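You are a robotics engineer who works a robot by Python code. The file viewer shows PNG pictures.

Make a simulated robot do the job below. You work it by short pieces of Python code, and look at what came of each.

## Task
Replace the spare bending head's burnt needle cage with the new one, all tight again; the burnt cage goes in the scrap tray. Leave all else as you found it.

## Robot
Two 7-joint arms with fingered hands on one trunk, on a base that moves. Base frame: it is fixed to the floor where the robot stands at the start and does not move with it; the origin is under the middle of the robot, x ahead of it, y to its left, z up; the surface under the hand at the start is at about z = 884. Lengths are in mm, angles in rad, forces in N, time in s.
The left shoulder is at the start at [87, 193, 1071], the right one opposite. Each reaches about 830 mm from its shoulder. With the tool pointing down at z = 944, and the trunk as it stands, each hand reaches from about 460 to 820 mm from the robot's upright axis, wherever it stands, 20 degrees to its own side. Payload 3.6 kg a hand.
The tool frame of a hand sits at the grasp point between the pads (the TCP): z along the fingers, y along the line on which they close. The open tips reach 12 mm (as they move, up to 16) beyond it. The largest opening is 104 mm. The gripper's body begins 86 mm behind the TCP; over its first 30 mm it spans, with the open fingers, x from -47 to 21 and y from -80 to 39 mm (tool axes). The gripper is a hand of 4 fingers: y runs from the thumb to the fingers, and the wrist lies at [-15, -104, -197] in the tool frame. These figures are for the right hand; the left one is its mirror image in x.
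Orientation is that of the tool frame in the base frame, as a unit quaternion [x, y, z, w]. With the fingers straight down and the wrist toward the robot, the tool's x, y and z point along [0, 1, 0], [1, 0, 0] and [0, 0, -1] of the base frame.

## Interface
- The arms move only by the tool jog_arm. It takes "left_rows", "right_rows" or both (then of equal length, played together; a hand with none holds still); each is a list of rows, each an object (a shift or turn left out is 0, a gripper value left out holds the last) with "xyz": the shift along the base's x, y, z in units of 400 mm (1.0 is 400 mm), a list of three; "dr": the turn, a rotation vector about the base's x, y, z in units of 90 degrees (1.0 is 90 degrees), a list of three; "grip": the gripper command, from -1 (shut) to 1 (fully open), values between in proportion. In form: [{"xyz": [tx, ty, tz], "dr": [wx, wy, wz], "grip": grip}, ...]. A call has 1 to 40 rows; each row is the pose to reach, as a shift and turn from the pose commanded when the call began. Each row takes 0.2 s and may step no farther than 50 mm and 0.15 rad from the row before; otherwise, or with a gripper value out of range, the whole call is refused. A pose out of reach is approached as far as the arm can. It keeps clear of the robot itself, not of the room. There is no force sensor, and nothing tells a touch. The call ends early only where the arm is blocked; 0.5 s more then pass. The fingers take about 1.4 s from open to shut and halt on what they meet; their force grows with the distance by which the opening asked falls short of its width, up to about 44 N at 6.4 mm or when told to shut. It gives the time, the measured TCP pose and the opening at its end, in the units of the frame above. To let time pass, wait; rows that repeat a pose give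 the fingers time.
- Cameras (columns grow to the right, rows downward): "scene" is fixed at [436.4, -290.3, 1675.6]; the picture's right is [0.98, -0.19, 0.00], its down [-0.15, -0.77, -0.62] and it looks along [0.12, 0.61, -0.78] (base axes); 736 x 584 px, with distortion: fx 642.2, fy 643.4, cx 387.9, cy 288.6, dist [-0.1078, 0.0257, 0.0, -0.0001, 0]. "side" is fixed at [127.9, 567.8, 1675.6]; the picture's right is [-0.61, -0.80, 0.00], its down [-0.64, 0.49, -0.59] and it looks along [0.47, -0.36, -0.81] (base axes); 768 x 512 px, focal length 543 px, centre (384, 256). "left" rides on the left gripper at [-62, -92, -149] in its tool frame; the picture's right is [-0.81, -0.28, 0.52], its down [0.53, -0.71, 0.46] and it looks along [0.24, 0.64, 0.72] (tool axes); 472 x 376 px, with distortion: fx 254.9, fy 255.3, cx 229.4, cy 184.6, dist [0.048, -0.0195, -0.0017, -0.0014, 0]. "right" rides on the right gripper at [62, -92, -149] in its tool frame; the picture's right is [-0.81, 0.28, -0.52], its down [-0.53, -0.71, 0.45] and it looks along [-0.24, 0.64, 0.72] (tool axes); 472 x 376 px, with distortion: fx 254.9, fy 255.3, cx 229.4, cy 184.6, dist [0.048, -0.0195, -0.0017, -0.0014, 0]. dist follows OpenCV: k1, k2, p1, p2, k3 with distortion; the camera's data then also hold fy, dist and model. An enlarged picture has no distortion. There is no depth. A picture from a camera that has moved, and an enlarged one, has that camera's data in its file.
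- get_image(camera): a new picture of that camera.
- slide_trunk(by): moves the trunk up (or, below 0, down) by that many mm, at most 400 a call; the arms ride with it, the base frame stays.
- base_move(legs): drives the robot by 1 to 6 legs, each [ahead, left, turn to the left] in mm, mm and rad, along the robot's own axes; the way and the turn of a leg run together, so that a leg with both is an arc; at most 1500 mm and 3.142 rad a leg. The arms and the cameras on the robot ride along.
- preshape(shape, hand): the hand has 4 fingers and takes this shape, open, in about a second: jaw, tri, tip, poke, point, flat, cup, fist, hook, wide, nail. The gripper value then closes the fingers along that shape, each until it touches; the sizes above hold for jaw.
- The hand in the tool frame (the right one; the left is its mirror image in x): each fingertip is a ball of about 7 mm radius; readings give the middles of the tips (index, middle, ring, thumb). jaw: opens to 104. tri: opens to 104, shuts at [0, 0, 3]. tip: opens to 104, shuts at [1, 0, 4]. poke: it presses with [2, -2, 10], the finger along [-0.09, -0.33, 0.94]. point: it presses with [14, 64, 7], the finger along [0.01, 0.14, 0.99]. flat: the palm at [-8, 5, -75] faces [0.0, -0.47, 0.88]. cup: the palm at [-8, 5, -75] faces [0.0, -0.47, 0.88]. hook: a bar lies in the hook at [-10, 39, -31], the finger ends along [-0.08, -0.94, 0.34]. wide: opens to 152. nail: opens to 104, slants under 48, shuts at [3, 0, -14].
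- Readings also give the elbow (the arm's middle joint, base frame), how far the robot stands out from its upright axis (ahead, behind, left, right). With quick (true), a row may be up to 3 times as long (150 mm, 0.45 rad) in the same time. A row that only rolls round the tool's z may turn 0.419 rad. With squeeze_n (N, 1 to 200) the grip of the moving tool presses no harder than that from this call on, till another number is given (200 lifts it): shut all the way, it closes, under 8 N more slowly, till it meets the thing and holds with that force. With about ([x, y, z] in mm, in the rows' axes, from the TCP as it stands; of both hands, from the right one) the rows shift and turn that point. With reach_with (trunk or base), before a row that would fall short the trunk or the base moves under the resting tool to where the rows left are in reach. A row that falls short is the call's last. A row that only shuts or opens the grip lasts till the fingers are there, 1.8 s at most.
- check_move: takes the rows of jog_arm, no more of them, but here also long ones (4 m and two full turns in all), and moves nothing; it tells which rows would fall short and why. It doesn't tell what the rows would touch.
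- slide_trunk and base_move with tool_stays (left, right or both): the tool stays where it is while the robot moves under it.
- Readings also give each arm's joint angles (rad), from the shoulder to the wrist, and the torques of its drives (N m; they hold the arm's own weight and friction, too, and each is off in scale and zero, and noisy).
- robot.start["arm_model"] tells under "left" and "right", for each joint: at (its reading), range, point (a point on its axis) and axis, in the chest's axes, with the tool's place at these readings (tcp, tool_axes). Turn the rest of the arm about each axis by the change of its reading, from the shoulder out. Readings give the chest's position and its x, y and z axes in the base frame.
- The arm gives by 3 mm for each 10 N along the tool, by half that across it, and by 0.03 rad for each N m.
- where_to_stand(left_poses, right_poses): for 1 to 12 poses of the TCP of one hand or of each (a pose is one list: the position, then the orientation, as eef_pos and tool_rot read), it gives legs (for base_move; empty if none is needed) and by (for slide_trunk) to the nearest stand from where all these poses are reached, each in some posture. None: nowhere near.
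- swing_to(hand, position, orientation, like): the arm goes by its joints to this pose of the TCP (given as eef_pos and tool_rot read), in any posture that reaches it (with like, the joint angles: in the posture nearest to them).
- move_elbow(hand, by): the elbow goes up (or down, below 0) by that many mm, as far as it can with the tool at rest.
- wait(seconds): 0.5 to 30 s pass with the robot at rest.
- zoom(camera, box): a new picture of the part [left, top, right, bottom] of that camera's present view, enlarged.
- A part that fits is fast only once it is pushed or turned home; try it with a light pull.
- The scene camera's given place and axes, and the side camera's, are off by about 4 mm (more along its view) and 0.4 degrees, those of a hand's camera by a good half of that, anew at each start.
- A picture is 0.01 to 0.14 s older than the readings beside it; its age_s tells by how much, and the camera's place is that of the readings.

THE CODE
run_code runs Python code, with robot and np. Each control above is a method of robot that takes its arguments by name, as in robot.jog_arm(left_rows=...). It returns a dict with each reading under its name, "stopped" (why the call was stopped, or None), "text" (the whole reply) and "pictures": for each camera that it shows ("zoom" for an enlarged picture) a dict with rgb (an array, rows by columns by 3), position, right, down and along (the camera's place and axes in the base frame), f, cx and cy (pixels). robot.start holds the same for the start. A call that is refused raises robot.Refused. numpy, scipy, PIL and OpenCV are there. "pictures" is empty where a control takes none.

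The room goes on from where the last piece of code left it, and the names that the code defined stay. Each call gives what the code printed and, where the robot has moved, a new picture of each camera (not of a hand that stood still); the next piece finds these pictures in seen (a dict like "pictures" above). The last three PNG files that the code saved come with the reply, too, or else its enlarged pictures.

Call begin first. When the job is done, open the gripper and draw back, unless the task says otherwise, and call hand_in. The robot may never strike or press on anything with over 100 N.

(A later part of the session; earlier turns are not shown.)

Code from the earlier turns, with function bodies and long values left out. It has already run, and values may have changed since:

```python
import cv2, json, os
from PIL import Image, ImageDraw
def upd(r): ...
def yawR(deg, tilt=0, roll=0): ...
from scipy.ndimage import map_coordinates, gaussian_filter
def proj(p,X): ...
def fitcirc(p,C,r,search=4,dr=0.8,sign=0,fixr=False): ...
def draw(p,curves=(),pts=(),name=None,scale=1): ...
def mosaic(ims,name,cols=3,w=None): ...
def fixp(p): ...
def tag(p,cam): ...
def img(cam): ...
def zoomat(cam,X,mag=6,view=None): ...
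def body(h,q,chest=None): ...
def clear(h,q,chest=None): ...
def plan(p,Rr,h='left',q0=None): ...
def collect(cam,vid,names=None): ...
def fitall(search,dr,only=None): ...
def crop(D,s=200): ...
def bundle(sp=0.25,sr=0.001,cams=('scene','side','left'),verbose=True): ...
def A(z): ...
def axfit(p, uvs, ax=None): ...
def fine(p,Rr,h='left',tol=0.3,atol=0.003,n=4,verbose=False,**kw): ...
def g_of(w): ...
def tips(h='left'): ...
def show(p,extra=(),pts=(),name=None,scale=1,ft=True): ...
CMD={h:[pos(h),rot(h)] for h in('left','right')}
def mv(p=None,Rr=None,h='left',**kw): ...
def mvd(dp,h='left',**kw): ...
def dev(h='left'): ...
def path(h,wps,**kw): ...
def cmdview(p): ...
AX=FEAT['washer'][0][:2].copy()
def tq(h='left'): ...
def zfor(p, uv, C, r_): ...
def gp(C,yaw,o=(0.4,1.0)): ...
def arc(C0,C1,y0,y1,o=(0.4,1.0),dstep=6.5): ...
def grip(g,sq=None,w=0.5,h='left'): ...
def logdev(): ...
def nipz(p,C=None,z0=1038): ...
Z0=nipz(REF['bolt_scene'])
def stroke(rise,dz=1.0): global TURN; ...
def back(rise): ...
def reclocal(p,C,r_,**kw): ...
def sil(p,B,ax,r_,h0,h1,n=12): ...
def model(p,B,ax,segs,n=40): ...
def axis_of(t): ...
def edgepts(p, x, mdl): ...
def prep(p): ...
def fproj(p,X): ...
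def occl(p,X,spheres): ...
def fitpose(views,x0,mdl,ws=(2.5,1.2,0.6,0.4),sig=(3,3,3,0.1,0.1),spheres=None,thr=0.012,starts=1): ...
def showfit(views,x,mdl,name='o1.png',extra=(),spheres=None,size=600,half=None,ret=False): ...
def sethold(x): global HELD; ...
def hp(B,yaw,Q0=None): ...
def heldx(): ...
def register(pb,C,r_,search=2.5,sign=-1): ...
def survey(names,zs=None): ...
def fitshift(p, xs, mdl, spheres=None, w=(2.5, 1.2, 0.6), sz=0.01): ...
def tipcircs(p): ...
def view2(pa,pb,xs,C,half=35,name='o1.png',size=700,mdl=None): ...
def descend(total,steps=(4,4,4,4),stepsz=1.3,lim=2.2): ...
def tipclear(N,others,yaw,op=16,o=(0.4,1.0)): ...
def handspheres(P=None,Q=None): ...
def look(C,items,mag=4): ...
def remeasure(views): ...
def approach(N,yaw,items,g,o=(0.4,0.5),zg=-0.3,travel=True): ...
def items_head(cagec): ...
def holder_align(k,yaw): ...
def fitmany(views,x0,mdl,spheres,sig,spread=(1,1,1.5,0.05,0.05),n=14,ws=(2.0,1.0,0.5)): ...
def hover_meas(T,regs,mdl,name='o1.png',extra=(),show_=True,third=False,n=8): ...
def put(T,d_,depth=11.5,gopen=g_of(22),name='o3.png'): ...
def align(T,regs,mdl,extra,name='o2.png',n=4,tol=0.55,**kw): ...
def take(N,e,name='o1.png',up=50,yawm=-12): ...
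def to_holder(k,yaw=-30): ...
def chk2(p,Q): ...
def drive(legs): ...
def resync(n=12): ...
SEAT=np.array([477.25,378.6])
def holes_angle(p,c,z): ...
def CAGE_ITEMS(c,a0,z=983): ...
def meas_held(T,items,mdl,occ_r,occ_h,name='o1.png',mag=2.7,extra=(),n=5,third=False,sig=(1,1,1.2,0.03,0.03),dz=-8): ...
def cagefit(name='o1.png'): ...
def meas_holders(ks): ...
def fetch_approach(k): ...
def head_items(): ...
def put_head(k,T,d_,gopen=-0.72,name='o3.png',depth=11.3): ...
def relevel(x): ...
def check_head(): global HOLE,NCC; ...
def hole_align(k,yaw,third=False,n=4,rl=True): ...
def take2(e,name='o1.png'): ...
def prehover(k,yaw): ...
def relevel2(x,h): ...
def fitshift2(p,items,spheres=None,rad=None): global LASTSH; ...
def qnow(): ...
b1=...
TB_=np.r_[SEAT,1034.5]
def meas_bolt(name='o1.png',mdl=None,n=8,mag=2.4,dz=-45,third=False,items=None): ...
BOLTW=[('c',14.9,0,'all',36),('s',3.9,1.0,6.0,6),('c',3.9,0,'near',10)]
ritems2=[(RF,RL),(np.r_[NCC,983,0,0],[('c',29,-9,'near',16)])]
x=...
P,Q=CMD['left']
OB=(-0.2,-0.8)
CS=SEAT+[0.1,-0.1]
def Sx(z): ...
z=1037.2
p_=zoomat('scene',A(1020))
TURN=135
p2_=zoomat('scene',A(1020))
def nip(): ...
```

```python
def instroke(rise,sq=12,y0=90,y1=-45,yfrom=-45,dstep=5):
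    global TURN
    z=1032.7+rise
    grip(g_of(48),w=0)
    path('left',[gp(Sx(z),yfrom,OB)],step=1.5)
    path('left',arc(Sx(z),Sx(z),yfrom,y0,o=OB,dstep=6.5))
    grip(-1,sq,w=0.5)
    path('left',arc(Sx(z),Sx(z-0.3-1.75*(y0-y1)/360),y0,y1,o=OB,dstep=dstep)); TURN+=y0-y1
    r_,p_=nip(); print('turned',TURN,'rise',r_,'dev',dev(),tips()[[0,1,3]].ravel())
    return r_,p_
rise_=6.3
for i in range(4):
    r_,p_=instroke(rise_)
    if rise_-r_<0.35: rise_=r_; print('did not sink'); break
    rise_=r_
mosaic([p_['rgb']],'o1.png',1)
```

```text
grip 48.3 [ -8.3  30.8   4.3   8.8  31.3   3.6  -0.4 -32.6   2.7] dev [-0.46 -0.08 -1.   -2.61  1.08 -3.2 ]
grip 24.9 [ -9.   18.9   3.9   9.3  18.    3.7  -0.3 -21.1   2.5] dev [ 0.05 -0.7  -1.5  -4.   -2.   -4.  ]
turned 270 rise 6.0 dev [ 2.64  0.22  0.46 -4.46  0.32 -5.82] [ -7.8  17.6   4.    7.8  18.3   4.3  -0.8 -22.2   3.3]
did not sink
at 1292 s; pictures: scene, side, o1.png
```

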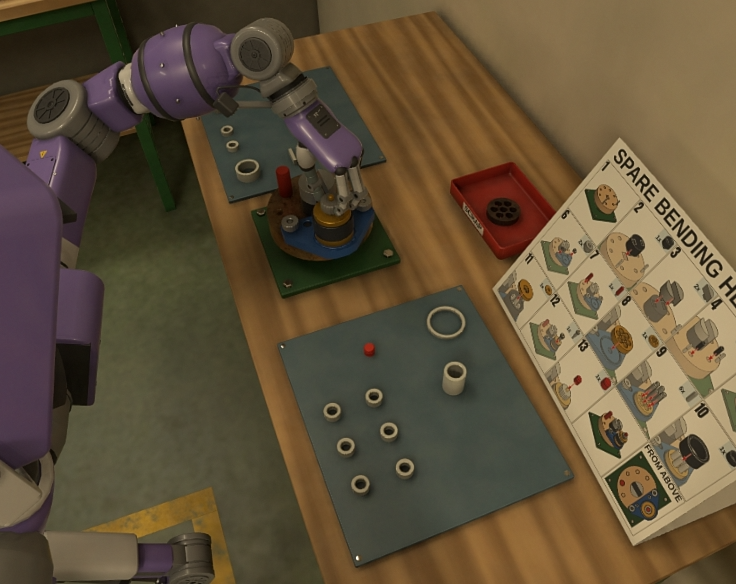

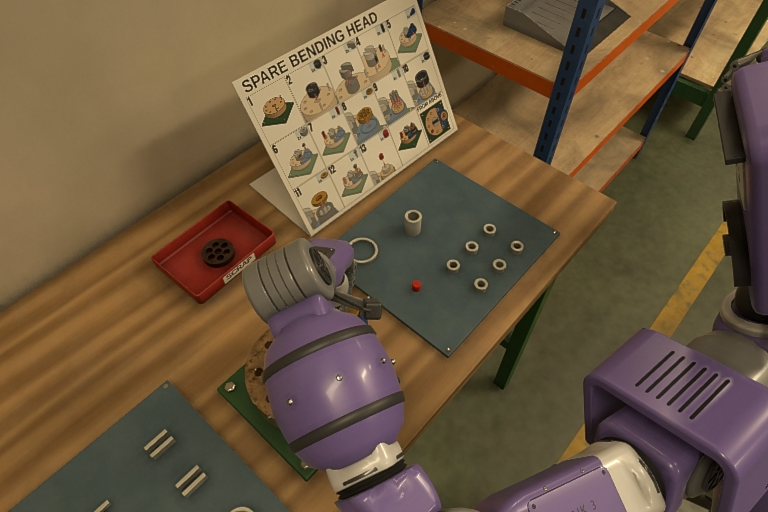

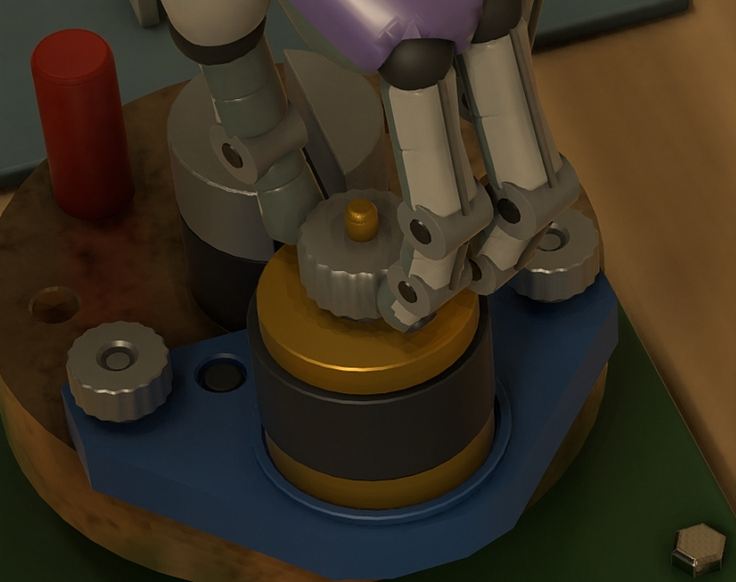

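```python
rise_=5.7
for i in range(4):
    r_,p_=instroke(rise_)
    rise_-=0.656
    if r_-rise_>0.9: print('lagging'); break
mosaic([p_['rgb']],'o1.png',1); print(rise_)
```

```text
grip 47.4 [ -8.7  31.1   4.2   7.6  30.5   4.1  -0.1 -33.    4.2] dev [ 1.94 -0.28  1.46 -3.7  -1.53 -1.36]
grip 22.7 [ -9.   17.7   3.3   9.6  18.2   3.8   0.4 -21.    1.9] dev [ 0.55 -0.3   1.5  -2.    0.   -4.  ]
turned 405 rise 4.4 dev [ 1.94  0.42  1.56 -4.46  0.32 -5.82] [ -9.   17.7   3.3   9.6  18.2   3.8  -1.8 -21.3   2.6]
grip 46.5 [ -9.2  29.9   3.8   9.9  31.1   4.3  -0.5 -32.7   3.1] dev [ 1.24 -1.88  0.96 -2.61  1.08 -3.97]
grip 23.3 [ -9.7  18.1   4.5   8.9  18.5   3.9   0.1 -21.    3.1] dev [ 1.35 -1.4   1.36 -0.   -6.   -8.  ]
turned 540 rise 4.2 dev [ 0.04 -0.28  1.91  2.61 -1.08 -5.82] [ -8.8  16.6   4.2   8.7  17.2   4.2   0.6 -18.4   2.5]
grip 47.2 [ -8.8  31.5   4.    9.2  31.2   3.8  -0.4 -32.5   2.8] dev [ 1.34 -0.48  1.51  2.61 -1.08 -5.82]
grip 22.4 [ -8.8  17.1   5.3   9.4  16.3   4.1  -0.6 -22.9   3. ] dev [-1.15  0.7   0.51  2.   -4.   -2.  ]
turned 675 rise 3.5 dev [ 2.24 -0.38  1.37 -1.53  3.7  -5.82] [ -8.8  17.1   5.3   8.9  16.7   4.3  -0.8 -21.9   2.6]
grip 48.1 [ -8.5  30.9   3.3   9.1  30.8   4.4   0.5 -33.7   3. ] dev [ 0.64 -0.18  1.07 -4.14  4.78 -5.82]
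grip 25.0 [ -8.2  19.2   3.4  10.5  19.8   3.2  -0.5 -21.    3.2] dev [ 0.85 -0.4   0.57 -0.   -2.   -8.  ]
turned 810 rise 2.9 dev [ 1.14  0.82  0.92  1.53 -3.69  0.49] [ -8.8  18.3   3.9   8.5  18.4   2.5  -0.8 -20.8   2.7]
3.0760000000000005
at 1351 s; pictures: scene, side, o1.png
```

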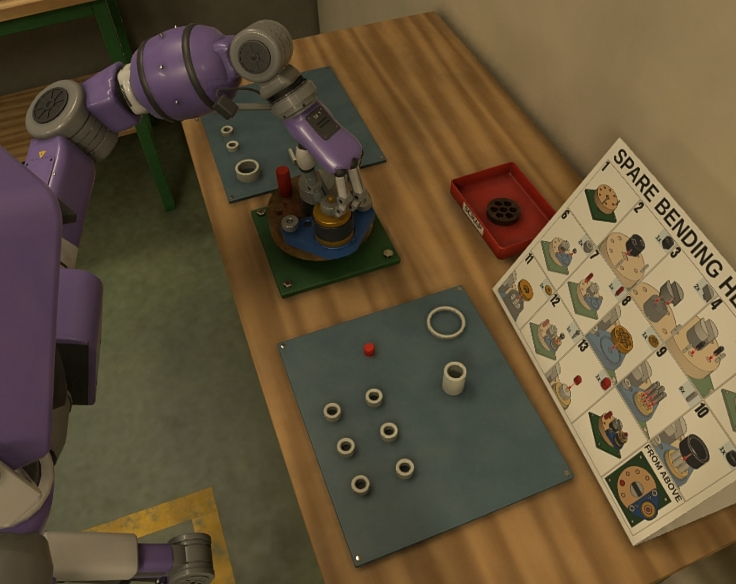

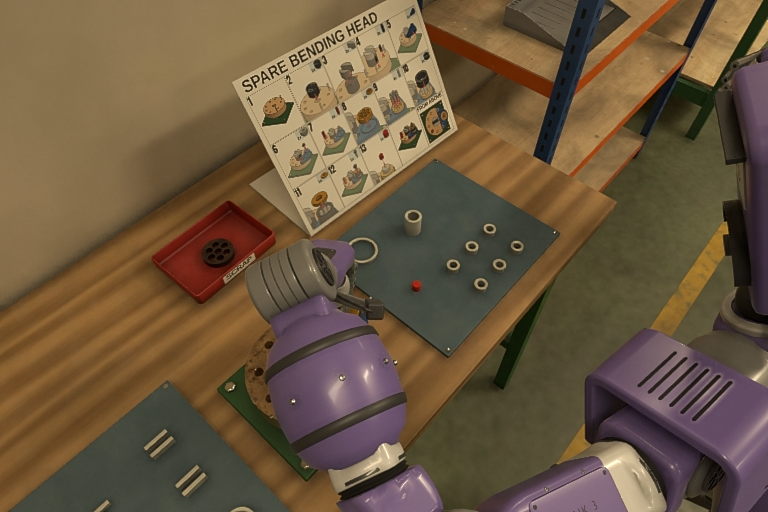

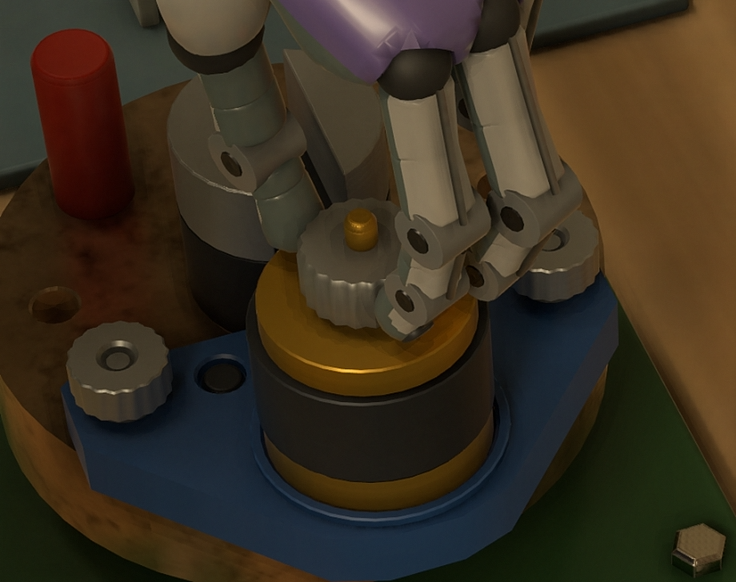

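```python
rise_=3.0
for i in range(3):
    r_,p_=instroke(rise_)
    rise_-=0.656
    if r_-rise_>0.9: print('lagging'); break
mosaic([p_['rgb']],'o1.png',1); print(rise_)
```

```text
grip 48.1 [ -9.2  32.6   3.5   9.2  30.8   4.2   0.1 -31.8   3.3] dev [ 1.04  0.62  0.82  1.53 -3.69  0.49]
grip 23.0 [ -8.8  18.2   4.1   8.7  17.6   4.8   0.3 -22.1   3.1] dev [ 1.15  0.4   1.9  -0.   -2.   -2.  ]
turned 945 rise 2.2 dev [ 1.24 -1.38  1.66 -3.69 -1.53  0.49] [ -8.8  18.2   4.1   8.7  17.6   4.8  -0.6 -21.5   3.3]
grip 47.4 [ -9.6  32.1   3.4   8.8  31.2   4.1   0.2 -31.9   3.5] dev [ 1.34 -1.28  1.66 -3.69 -1.53  0.49]
grip 23.4 [ -9.5  18.5   3.5   8.8  17.3   2.5  -0.1 -22.2   2.7] dev [ 0.05  0.3   1.76 -4.    0.   -2.  ]
turned 1080 rise 1.6 dev [ 0.64 -0.08  1.41  0.    0.   -1.36] [ -9.5  18.2   4.9   9.2  17.5   2.8   1.1 -21.6   3.4]
grip 47.5 [ -9.2  31.2   4.8   8.9  31.    4.1   0.1 -31.6   2.5] dev [ 0.54  0.02  1.31  1.08  2.61 -5.82]
grip 23.1 [ -8.6  18.    4.7   8.6  17.3   4.2   0.4 -20.7   2.4] dev [ 0.25 -0.9   1.71 -4.    0.   -6.  ]
turned 1215 rise 0.9 dev [1.24 0.42 1.47 0.   0.   0.49] [ -8.3  17.7   3.7   8.6  17.3   4.2  -0.4 -21.7   2.7]
1.0319999999999996
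at 1395 s; pictures: scene, side, o1.png
```

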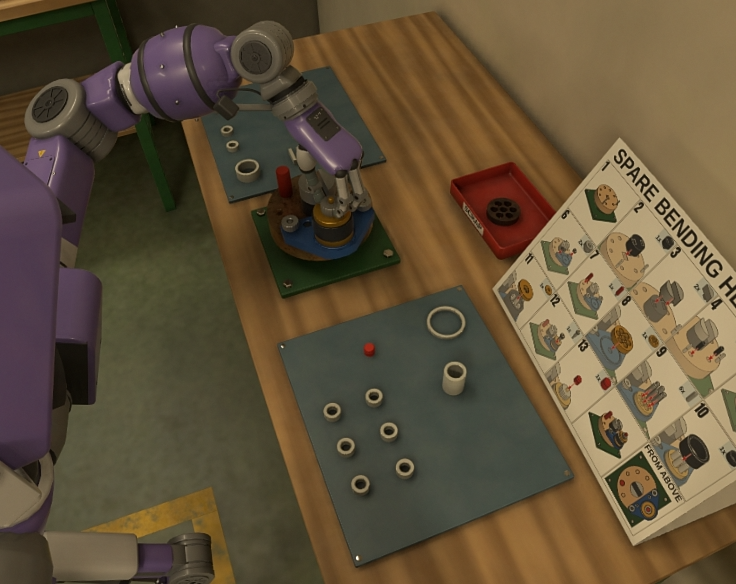

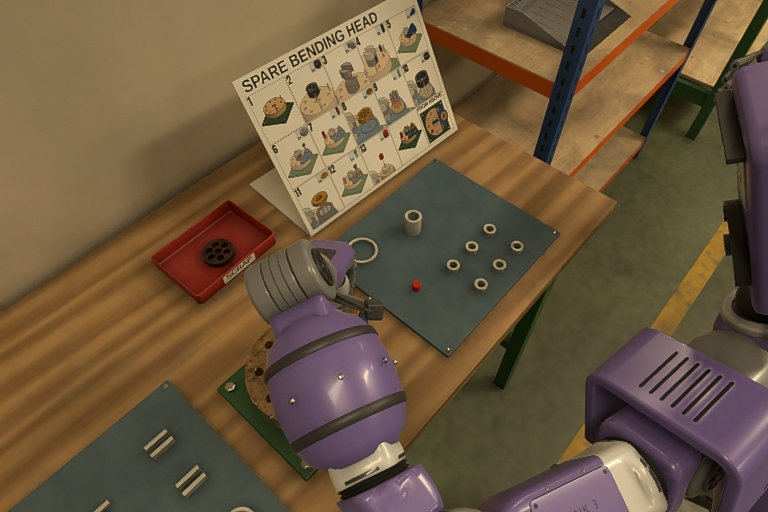

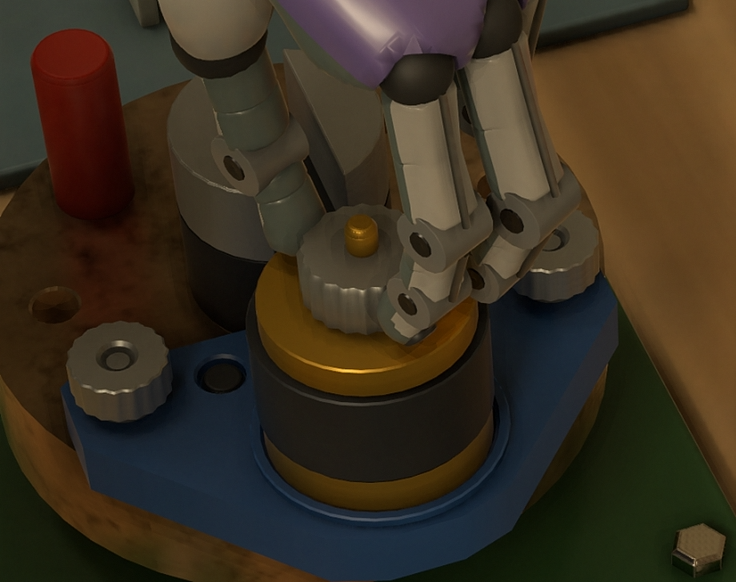

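```python
z=1032.7+0.95
grip(g_of(48),w=0)
path('left',[gp(Sx(z),-45,OB)],step=1.5)
path('left',arc(Sx(z),Sx(z),-45,90,o=OB,dstep=6.5))
grip(-1,12,w=0.8)
def knurl(top,show_=False,p=None):
    # rectify the bolt's top in the hand camera, in base angles; centre from the nipple foot and rim
    C=np.r_[SEAT,top]
    pb=cmdview(zoomat('left',C,4.5)) if p is None else p
    hs=handspheres() if p is None else None
    x,q=fitpose([pb],np.r_[C,0,0],BOLTW,spheres=hs,sig=(2,2,0.01,0.001,0.001),ws=(2,1,0.5),starts=3)
    v=pb['_o'][:2]-x[:2]; a0=np.degrees(np.arctan2(v[1],v[0]))
    ang=np.arange(-75,75.01,0.5)+a0; rs=np.arange(12.5,17.01,0.1)
    X=np.array([[x[0]+r_*np.cos(np.radians(a)),x[1]+r_*np.sin(np.radians(a)),top] for r_ in rs for a in ang])
    u,_=fproj(pb,X); im=pb['rgb'].astype(float).mean(-1)
    G=map_coordinates(im,[u[:,1],u[:,0]],order=1).reshape(len(rs),len(ang))
    oc=occl(pb,X,hs).reshape(G.shape).any(0)
    return G,ang,oc,x,pb
G,ang,oc,x,pb=knurl(1034.5+0.95); print(x[:2]-SEAT,ang[0],ang[-1],oc.mean())
im=cv2.resize(np.clip((G-G.min())/(np.ptp(G))*255,0,255).astype(np.uint8),(1200,300)); im=np.dstack([im]*3); im[:6,np.where(cv2.resize(oc.astype(np.uint8)[None],(1200,1))[0]>0)[0]]=(255,0,0)
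Image.fromarray(im).save('o1.png')
showfit([pb],x,BOLTW,size=600,half=24,name='o2.png')
```

```text
grip 46.0 [ -8.1  30.9   4.8   8.4  31.3   4.    0.5 -31.7   3.2] dev [1.24 0.52 1.47 0.   0.   0.49]
grip 22.3 [ -7.8  17.4   3.9   9.   16.7   3.8  -0.7 -21.8   3.7] dev [ 0.15  0.3   0.95 -4.   -4.   -8.  ]
[ 1.01 -1.02] -132.09868585700877 17.901314142991232 0.3953488372093023
at 1404 s; pictures: scene, left, side, o1.png, o2.png
```

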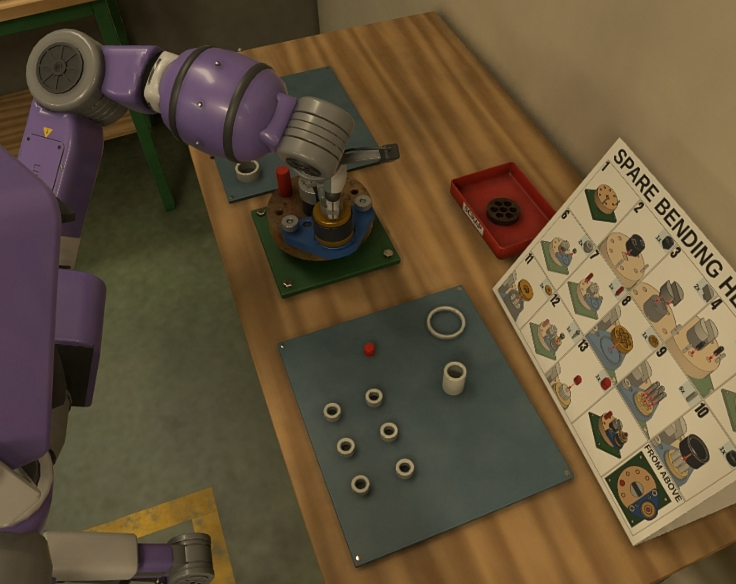

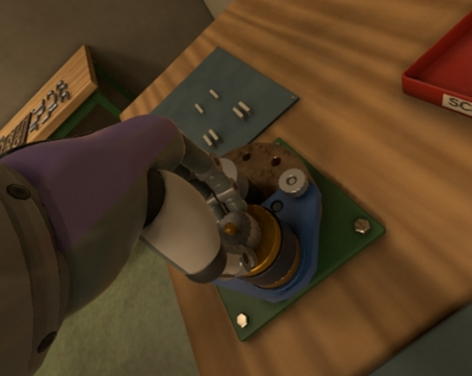

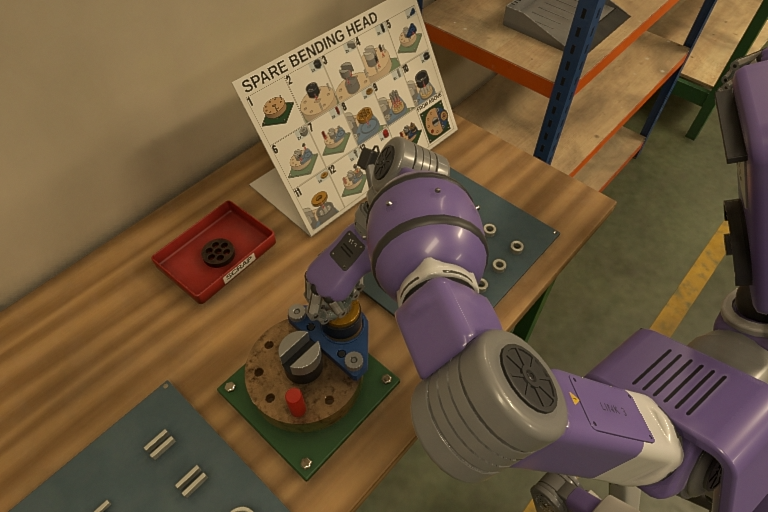

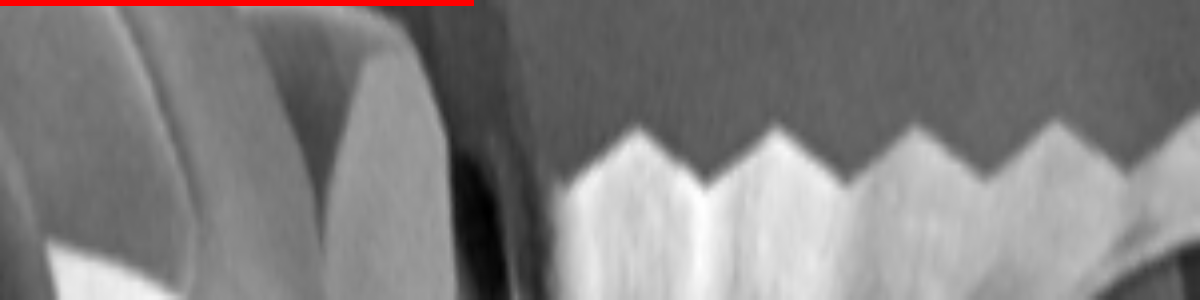

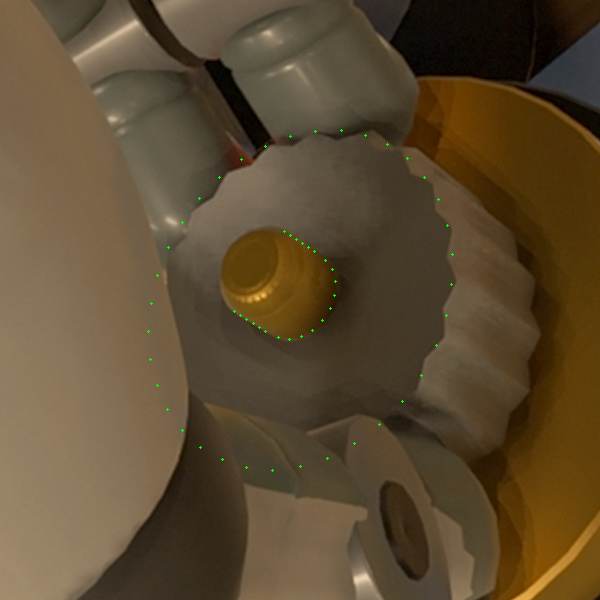

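```python
def kphase(top):
    G,ang,oc,x,pb=knurl(top)
    a0=ang[len(ang)//2]; m=(ang>=a0-2)&(ang<a0+70)
    Gs=gaussian_filter(G,(1,1)); g=np.abs(np.gradient(Gs,axis=0))[12:36][:,m]  # r 13.7..16
    w=g**3; rr=(w*np.arange(12,36)[:,None]).sum(0)/w.sum(0)*0.1+12.5
    a=ang[m]; Mx=np.c_[np.cos(np.radians(20*a)),np.sin(np.radians(20*a)),np.ones(len(a)),a-a.mean(),(a-a.mean())**2]
    c=np.linalg.lstsq(Mx,rr,rcond=None)[0]
    return np.degrees(np.arctan2(c[1],c[0]))/20,np.hypot(c[0],c[1]),x
def wrap18(d): return (d+9)%18-9
KL=[]
def track(y0,y1,z,top,dy=7,slipstop=10,dzdy=1.75/360):
    global BANG
    ph,amp,x=kphase(top); y=y0; slip=0
    while y>y1+1e-6:
        yn=max(y-dy,y1); path('left',[gp(Sx(z-0.3*min(1,(y0-yn)/20)-(y0-yn-slip)*dzdy),yn,OB)],astep=0.07); upd(robot.wait(seconds=0.5))
        p2,amp,x=kphase(top-(y0-yn-slip)*dzdy); d=-(wrap18(p2-ph+(y-yn)/2)-(y-yn)/2); BANG+=d; slip+=(y-yn)-d; ph=p2; y=yn
        t=tips(); print(f'yaw {y:.0f} bolt +{d:.1f} total {BANG:.1f} slip {slip:.1f} amp {amp:.2f} devz {dev()[5]:.0f} tips',t[[0,1,3],:2].ravel())
        KL.append((y,d,BANG,slip))
        if slip>slipstop: break
    return y,slip
BANG=1215.
y,slip=track(90,-45,z,1035.45); print(nip()[0])
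```

```text
yaw 83 bolt +6.2 total 1221.2 slip 0.8 amp 0.36 devz -4 tips [ -7.8  17.4   9.   16.7  -0.7 -21.8]
yaw 76 bolt +7.1 total 1228.3 slip 0.7 amp 0.36 devz -4 tips [ -7.6  16.9   8.4  15.6   0.  -20.3]
yaw 69 bolt +7.0 total 1235.3 slip 0.7 amp 0.38 devz -4 tips [ -7.6  16.9   9.1  17.    0.  -20.3]
yaw 62 bolt +8.0 total 1243.3 slip -0.3 amp 0.39 devz -4 tips [ -9.1  17.    9.1  17.    0.  -20.3]
yaw 55 bolt +8.1 total 1251.5 slip -1.5 amp 0.40 devz -3 tips [ -7.8  15.7   9.1  17.    0.9 -20. ]
yaw 48 bolt +7.5 total 1258.9 slip -1.9 amp 0.37 devz 1 tips [ -9.2  15.8   9.1  17.    0.9 -20. ]
yaw 41 bolt +4.6 total 1263.6 slip 0.4 amp 0.35 devz -1 tips [ -9.2  15.8   9.1  15.7  -0.6 -19.5]
yaw 34 bolt +7.4 total 1271.0 slip 0.0 amp 0.35 devz 1 tips [ -9.2  15.8   9.1  15.7  -0.6 -19.5]
yaw 27 bolt +7.5 total 1278.5 slip -0.5 amp 0.36 devz -3 tips [ -9.2  15.8   9.1  15.7  -0.4 -20. ]
yaw 20 bolt +7.3 total 1285.8 slip -0.8 amp 0.35 devz 1 tips [ -9.2  15.8   9.1  15.7  -0.4 -20. ]
yaw 13 bolt +6.3 total 1292.1 slip -0.1 amp 0.35 devz 1 tips [ -9.2  15.8   9.1  15.7  -0.4 -20. ]
yaw 6 bolt +8.0 total 1300.1 slip -1.1 amp 0.35 devz 0 tips [ -9.2  15.8   9.1  15.7  -0.4 -20. ]
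yaw -1 bolt +7.6 total 1307.7 slip -1.7 amp 0.35 devz 0 tips [ -9.2  15.8   9.1  15.8  -0.4 -20. ]
yaw -8 bolt +6.2 total 1313.9 slip -0.9 amp 0.35 devz -3 tips [ -9.2  15.8   8.9  16.3  -0.4 -20. ]
yaw -15 bolt +7.5 total 1321.4 slip -1.4 amp 0.35 devz -0 tips [ -9.2  15.8   8.9  16.3  -0.4 -20. ]
yaw -22 bolt +6.0 total 1327.4 slip -0.4 amp 0.35 devz -6 tips [ -9.2  15.8   8.4  15.6  -0.4 -20. ]
yaw -29 bolt +7.0 total 1334.4 slip -0.4 amp 0.36 devz -9 tips [ -9.2  15.8   8.4  15.6  -0.3 -20.2]
yaw -36 bolt +7.4 total 1341.8 slip -0.8 amp 0.34 devz -6 tips [ -9.2  15.8   8.4  15.6  -0.3 -20.2]
yaw -43 bolt +7.0 total 1348.8 slip -0.8 amp 0.35 devz 1 tips [ -9.2  15.8   8.4  15.6  -0.3 -20.2]
yaw -45 bolt +1.6 total 1350.4 slip -0.4 amp 0.33 devz -3 tips [ -9.2  15.8   8.4  15.6  -0.9 -21. ]
0.4
at 1429 s; pictures: scene, left, side, 2181_zoom.png, 2185_zoom.png, 2187_zoom.png
```

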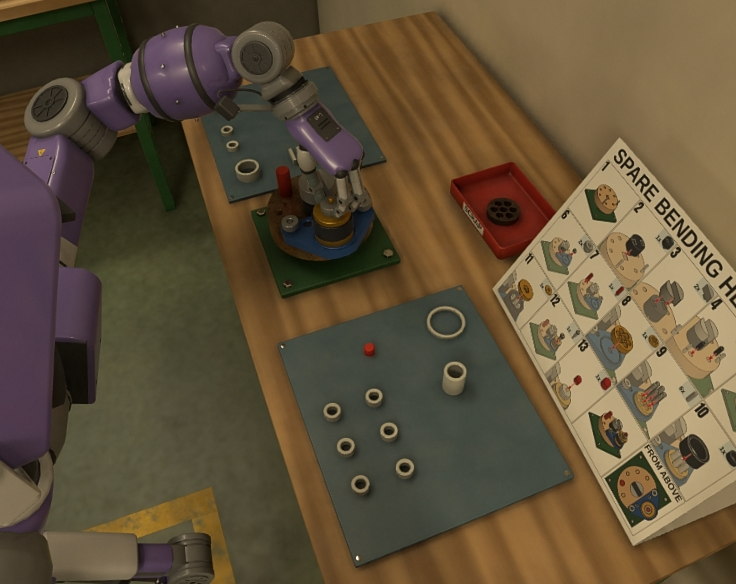

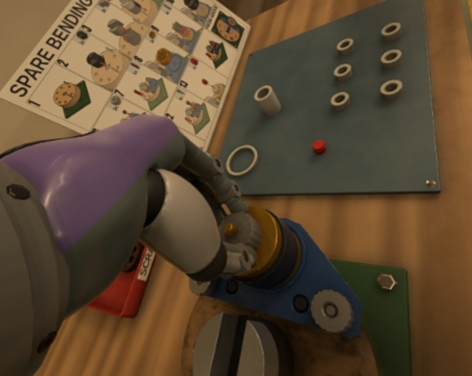

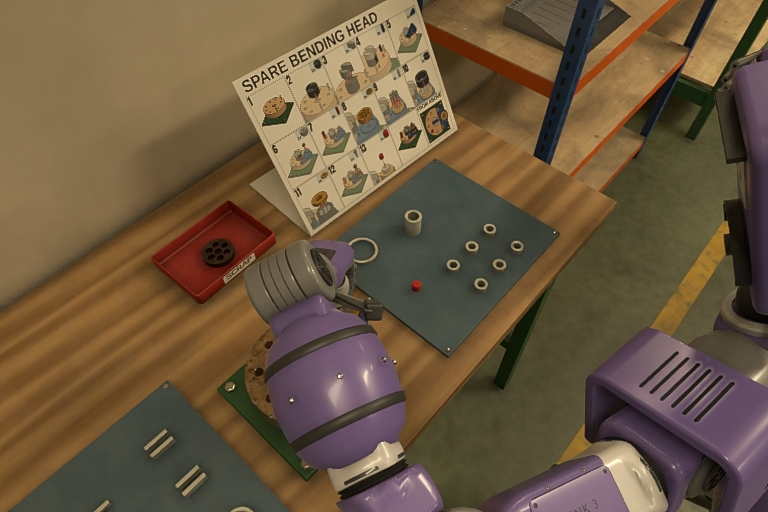

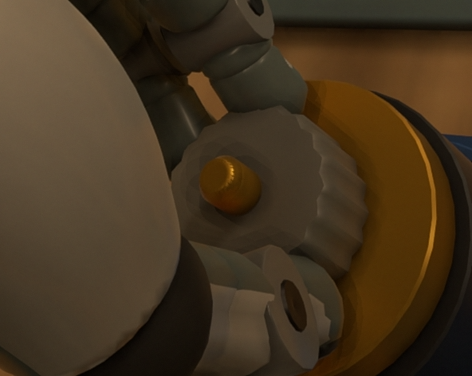

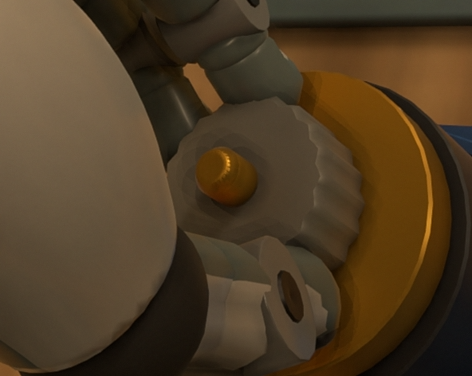

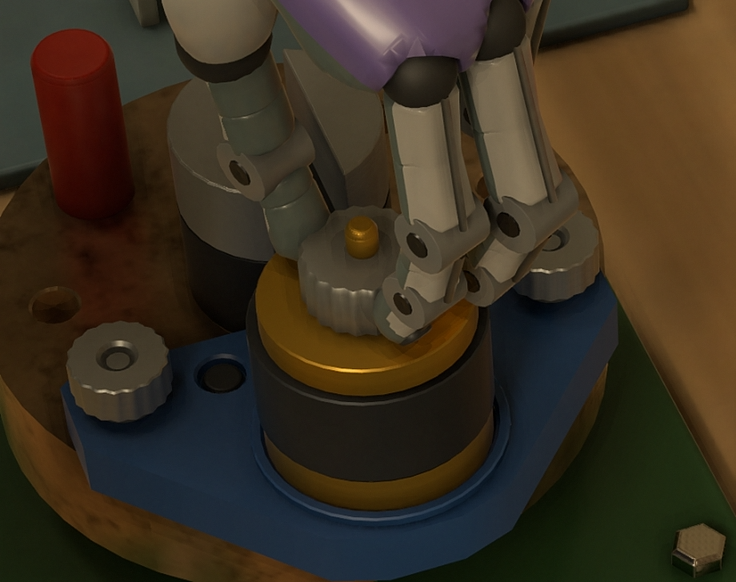

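```python
z=1032.7+0.3
def regrip(z,yfrom,yto,sq):
    grip(g_of(48),w=0)
    path('left',[gp(Sx(z),yfrom,OB)],step=1.5)
    if abs(yto-yfrom)>0.5: path('left',arc(Sx(z),Sx(z),yfrom,yto,o=OB,dstep=6.5))
    grip(-1,sq,w=0.8)
regrip(z,-45,90,12)
y,slip=track(90,-45,z,1034.8); print(nip()[0])
```

```text
grip 47.1 [ -9.   30.9   4.    8.4  31.4   4.   -0.2 -32.5   3.6] dev [ 2.44 -0.38  1.11 -1.85 -0.77 -3.97]
grip 23.0 [ -8.   18.8   4.6   9.1  18.    4.3   0.2 -21.8   3.4] dev [ 1.05 -0.9   1.3  -2.    2.   -8.  ]
yaw 83 bolt +6.9 total 1357.3 slip 0.1 amp 0.35 devz -2 tips [ -9.8  18.4   9.1  18.    0.2 -21.8]
yaw 76 bolt +7.6 total 1364.9 slip -0.5 amp 0.34 devz -8 tips [ -9.8  18.4   9.1  18.    0.2 -21.8]
yaw 69 bolt +7.2 total 1372.1 slip -0.7 amp 0.35 devz -4 tips [ -9.8  18.4   9.1  18.   -0.2 -20.6]
yaw 62 bolt +4.6 total 1376.7 slip 1.7 amp 0.39 devz -2 tips [ -8.8  17.7   9.1  18.   -1.8 -21.8]
yaw 55 bolt +8.5 total 1385.2 slip 0.2 amp 0.34 devz -3 tips [ -8.8  17.7   9.1  18.   -0.1 -22.5]
yaw 48 bolt +6.9 total 1392.2 slip 0.3 amp 0.34 devz -1 tips [ -8.8  17.7   9.1  18.   -0.1 -22.5]
yaw 41 bolt +7.4 total 1399.5 slip -0.1 amp 0.34 devz -5 tips [ -8.8  17.7   9.1  18.    0.4 -22.1]
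yaw 34 bolt +7.3 total 1406.8 slip -0.4 amp 0.34 devz -1 tips [ -8.8  17.7   9.1  18.    0.4 -22.1]
yaw 27 bolt +7.1 total 1413.9 slip -0.5 amp 0.35 devz -3 tips [ -8.8  17.7   9.1  18.    0.4 -22.1]
yaw 20 bolt +5.6 total 1419.6 slip 0.8 amp 0.35 devz -1 tips [ -9.5  17.9   9.1  17.4   0.3 -22. ]
yaw 13 bolt +5.3 total 1424.9 slip 2.5 amp 0.35 devz -0 tips [ -9.4  17.9   9.1  17.4   0.3 -22. ]
yaw 6 bolt +2.7 total 1427.6 slip 6.8 amp 0.36 devz 6 tips [ -9.4  17.9   9.1  17.4  -1.6 -22.4]
yaw -1 bolt +3.6 total 1431.2 slip 10.2 amp 0.35 devz 3 tips [ -9.4  17.9   9.1  17.4   2.3 -22.4]
-0.1
at 1454 s; pictures: scene, left, side, 2243_zoom.png, 2247_zoom.png, 2249_zoom.png
```

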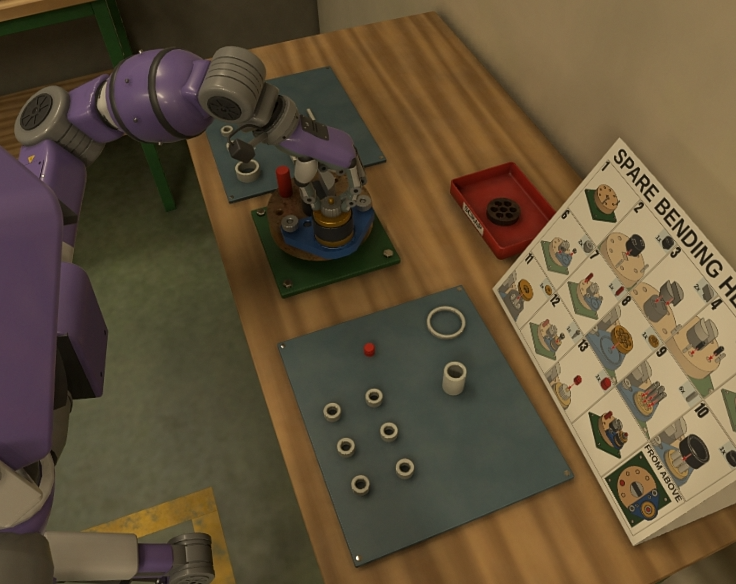

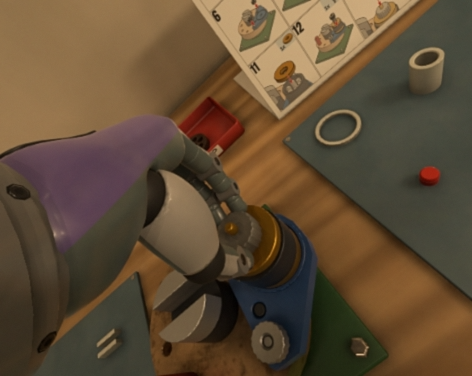

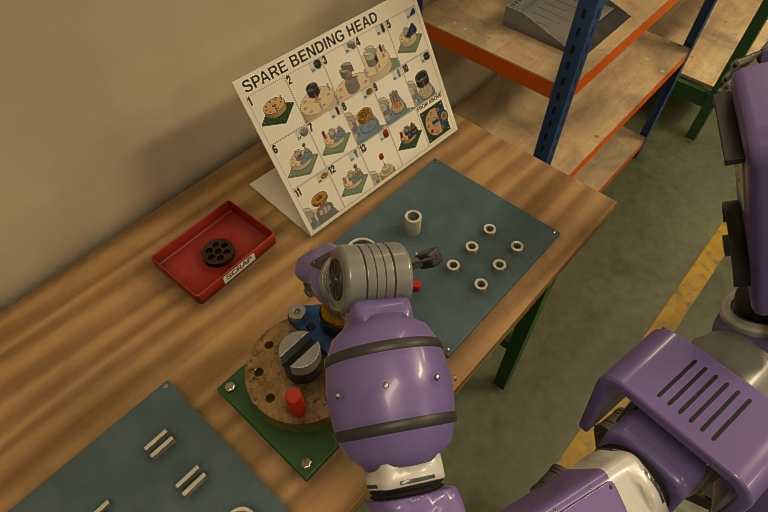

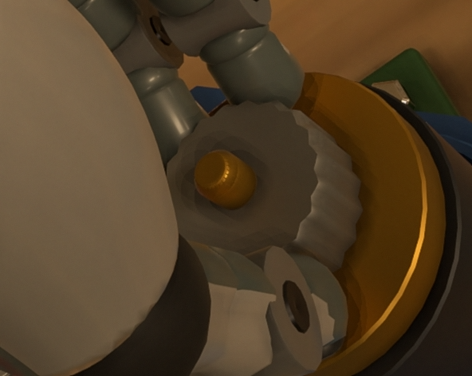

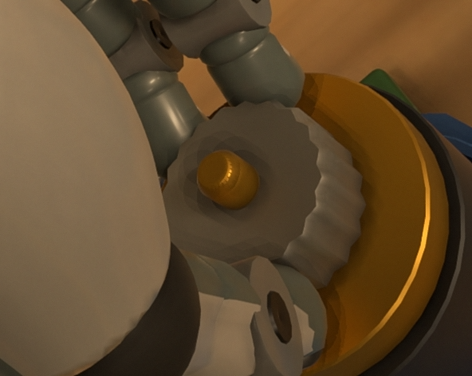

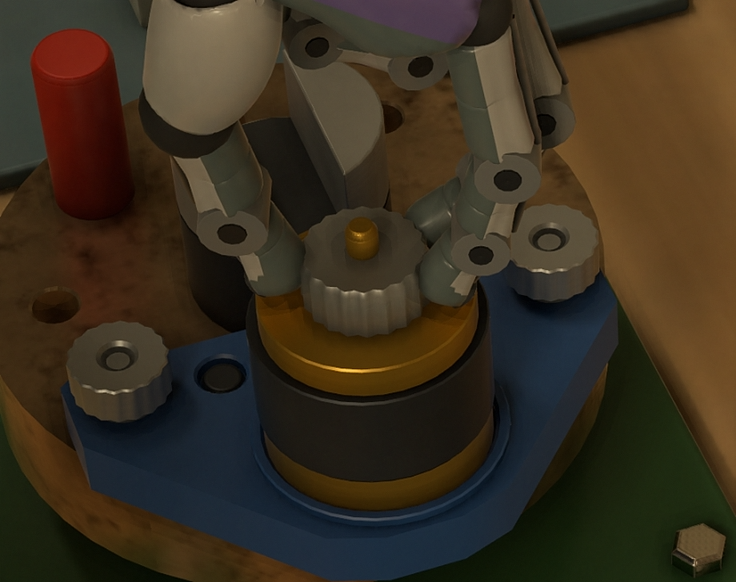

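```python
ph0,_,_=kphase(1034.5); print('phase held',ph0)
z=1032.9
grip(g_of(48),w=0.5); ph1,_,_=kphase(1034.5); print('released',ph1, 'turned',-wrap18(ph1-ph0))
path('left',[gp(Sx(z),y,OB)],step=1.5); path('left',arc(Sx(z),Sx(z),y,45,o=OB,dstep=6.5)); upd(robot.wait(seconds=0.5)); ph2,_,_=kphase(1034.5); print('at 45 open',ph2)
grip(-1,35,w=0.8); ph3,_,_=kphase(1034.5); print('gripped',ph3)
BANG+=-wrap18(ph3-ph0)
y,slip=track(45,-15,z,1034.5,dy=4,slipstop=20,dzdy=0); print(nip()[0])
```

```text
phase held -7.660194285486284
grip 47.3 [ -8.6  30.4   3.9   9.   31.1   3.9  -0.5 -32.1   2.8] dev [ 1.35  0.71  3.31 -4.23  1.45 -2.35]
released -7.6527224912917315 turned -0.007471794194552572
at 45 open -7.532196664766571
grip 17.9 [-10.1  16.4   4.4  10.7  16.1   2.9   1.5 -21.    2.8] dev [ 1.33 -0.81  1.4  -1.53 -3.7  -9.42]
gripped -7.006451976586257
yaw 41 bolt +-1.2 total 1429.3 slip 5.2 amp 0.05 devz 6 tips [-14.3  14.    5.   17.3  -1.1 -22. ]
yaw 37 bolt +7.2 total 1436.5 slip 2.0 amp 0.02 devz 9 tips [-14.3  14.    5.   16.1  -3.3 -21.9]
yaw 33 bolt +3.4 total 1439.9 slip 2.6 amp 0.07 devz 5 tips [-12.7  14.8   5.   16.1  -4.1 -22.3]
yaw 29 bolt +6.9 total 1446.8 slip -0.3 amp 0.17 devz 9 tips [-12.7  14.8   5.   16.1  -6.4 -22.1]
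yaw 25 bolt +9.7 total 1456.6 slip -6.0 amp 0.14 devz 6 tips [-12.7  14.8   5.   16.1  -6.4 -22.1]
yaw 21 bolt +5.6 total 1462.2 slip -7.6 amp 0.20 devz -7 tips [ -7.9  13.4  17.   16.    0.6 -19.8]
yaw 17 bolt +9.3 total 1471.5 slip -13.0 amp 0.25 devz -10 tips [ -5.   13.1   4.3  18.4   1.4 -21.3]
yaw 13 bolt +4.2 total 1475.7 slip -13.1 amp 0.27 devz -7 tips [-13.5  10.3  16.2  14.8  -2.8 -18.7]
yaw 9 bolt +-5.2 total 1470.5 slip -3.9 amp 0.42 devz -4 tips [-7.5 12.6  9.6  8.8 -6.1  8.7]
yaw 5 bolt +-0.9 total 1469.6 slip 0.9 amp 0.18 devz 0 tips [-10.8  12.    9.9   7.9  -6.6   8. ]
yaw 1 bolt +9.4 total 1478.9 slip -4.4 amp 0.32 devz -6 tips [-10.8  12.    9.4   6.5  -6.6   8. ]
yaw -3 bolt +-3.5 total 1475.4 slip 3.1 amp 0.18 devz 0 tips [-10.8  12.    9.    5.7  -6.6   8. ]
yaw -7 bolt +3.2 total 1478.6 slip 3.9 amp 0.33 devz 3 tips [-10.8  12.    9.    5.7  -6.6   8.7]
yaw -11 bolt +-2.7 total 1476.0 slip 10.6 amp 0.08 devz 8 tips [-10.8  12.    8.7   5.2  -6.6   8.7]
yaw -15 bolt +3.1 total 1479.1 slip 11.4 amp 0.28 devz 4 tips [-10.8  12.    8.8   4.4  -7.    9.3]
-0.6
at 1478 s; pictures: scene, left, side, 2323_zoom.png, 2327_zoom.png, 2329_zoom.png
```

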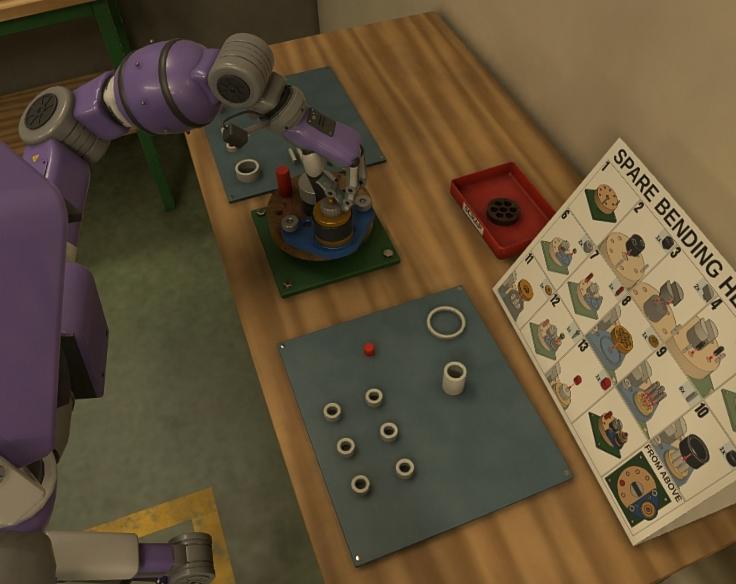

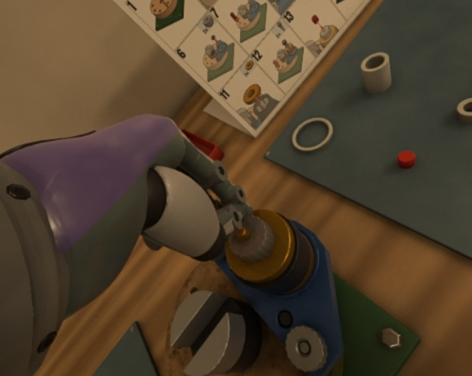

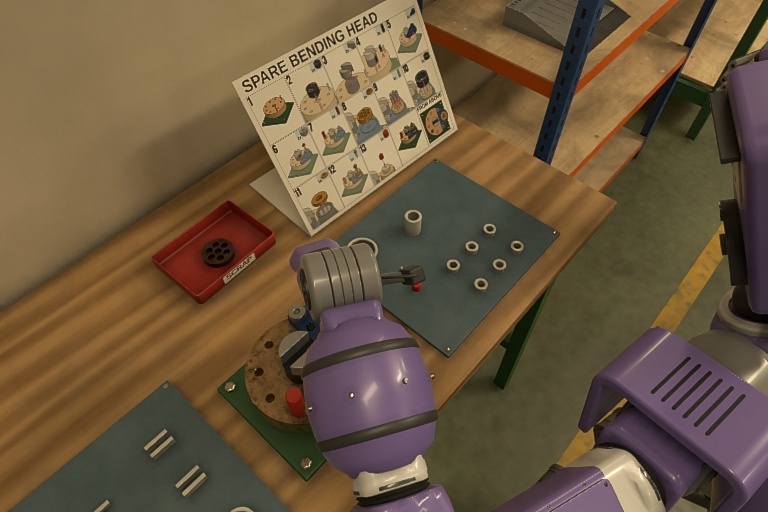

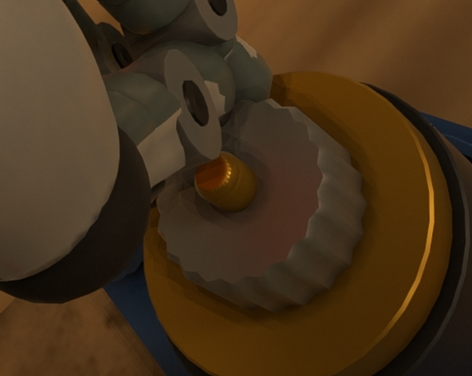

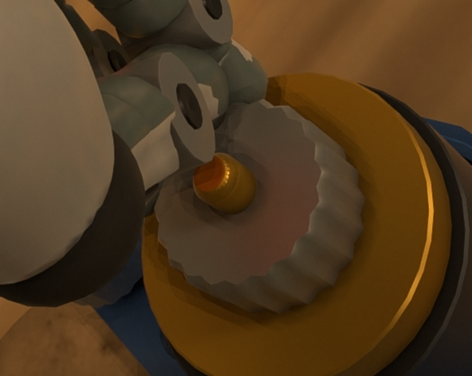

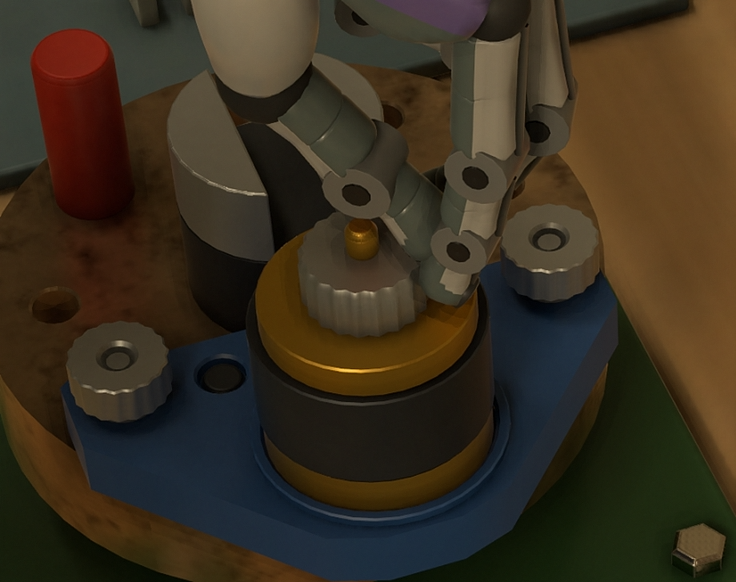

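```python
print(tips(),dev())
mvd((0,0,8),step=2,squeeze_n=5); print(tips()[[0,1,3]].ravel(),dev())
mvd((0,0,22),step=4); print(tips()[[0,1,3]].ravel(),dev())
grip(g_of(48),w=0.8)
pa=zoomat('scene',A(1020)); pb=cmdview(zoomat('left',A(1030),4))
print(nipz(pa,SEAT)-Z0)
ims=showfit([b1,pa],np.r_[AX,1034.5,0,0],BOLTW,size=650,half=30,ret=True); mosaic(ims,'o1.png',2)
```

```text
[[-10.8  12.    5.8]
 [  8.8   4.4   3.2]
 [ 26.   -4.  -66.6]
 [ -7.    9.3  -5.8]] [  9.53   5.61   4.9    6.2  -17.94   3.61]
[-9.5  6.9  4.6  8.9 12.3  6.4 -1.6  3.7 -2.9] [  5.03  -0.29   4.1    1.33 -11.59  -2.  ]
[-8.9  2.9  4.6  9.5  3.9  4.3  0.1 -4.   0.3] [ 1.43 -0.69  2.8   2.8  -0.37 -2.  ]
grip 47.4 [ -8.5  30.5   3.9   9.4  30.6   4.4  -0.3 -31.2   2.3] dev [ 1.43 -0.59  2.5   0.    0.   -2.  ]
-0.09999999999990905
at 1483 s; pictures: scene, left, side, o1.png
```

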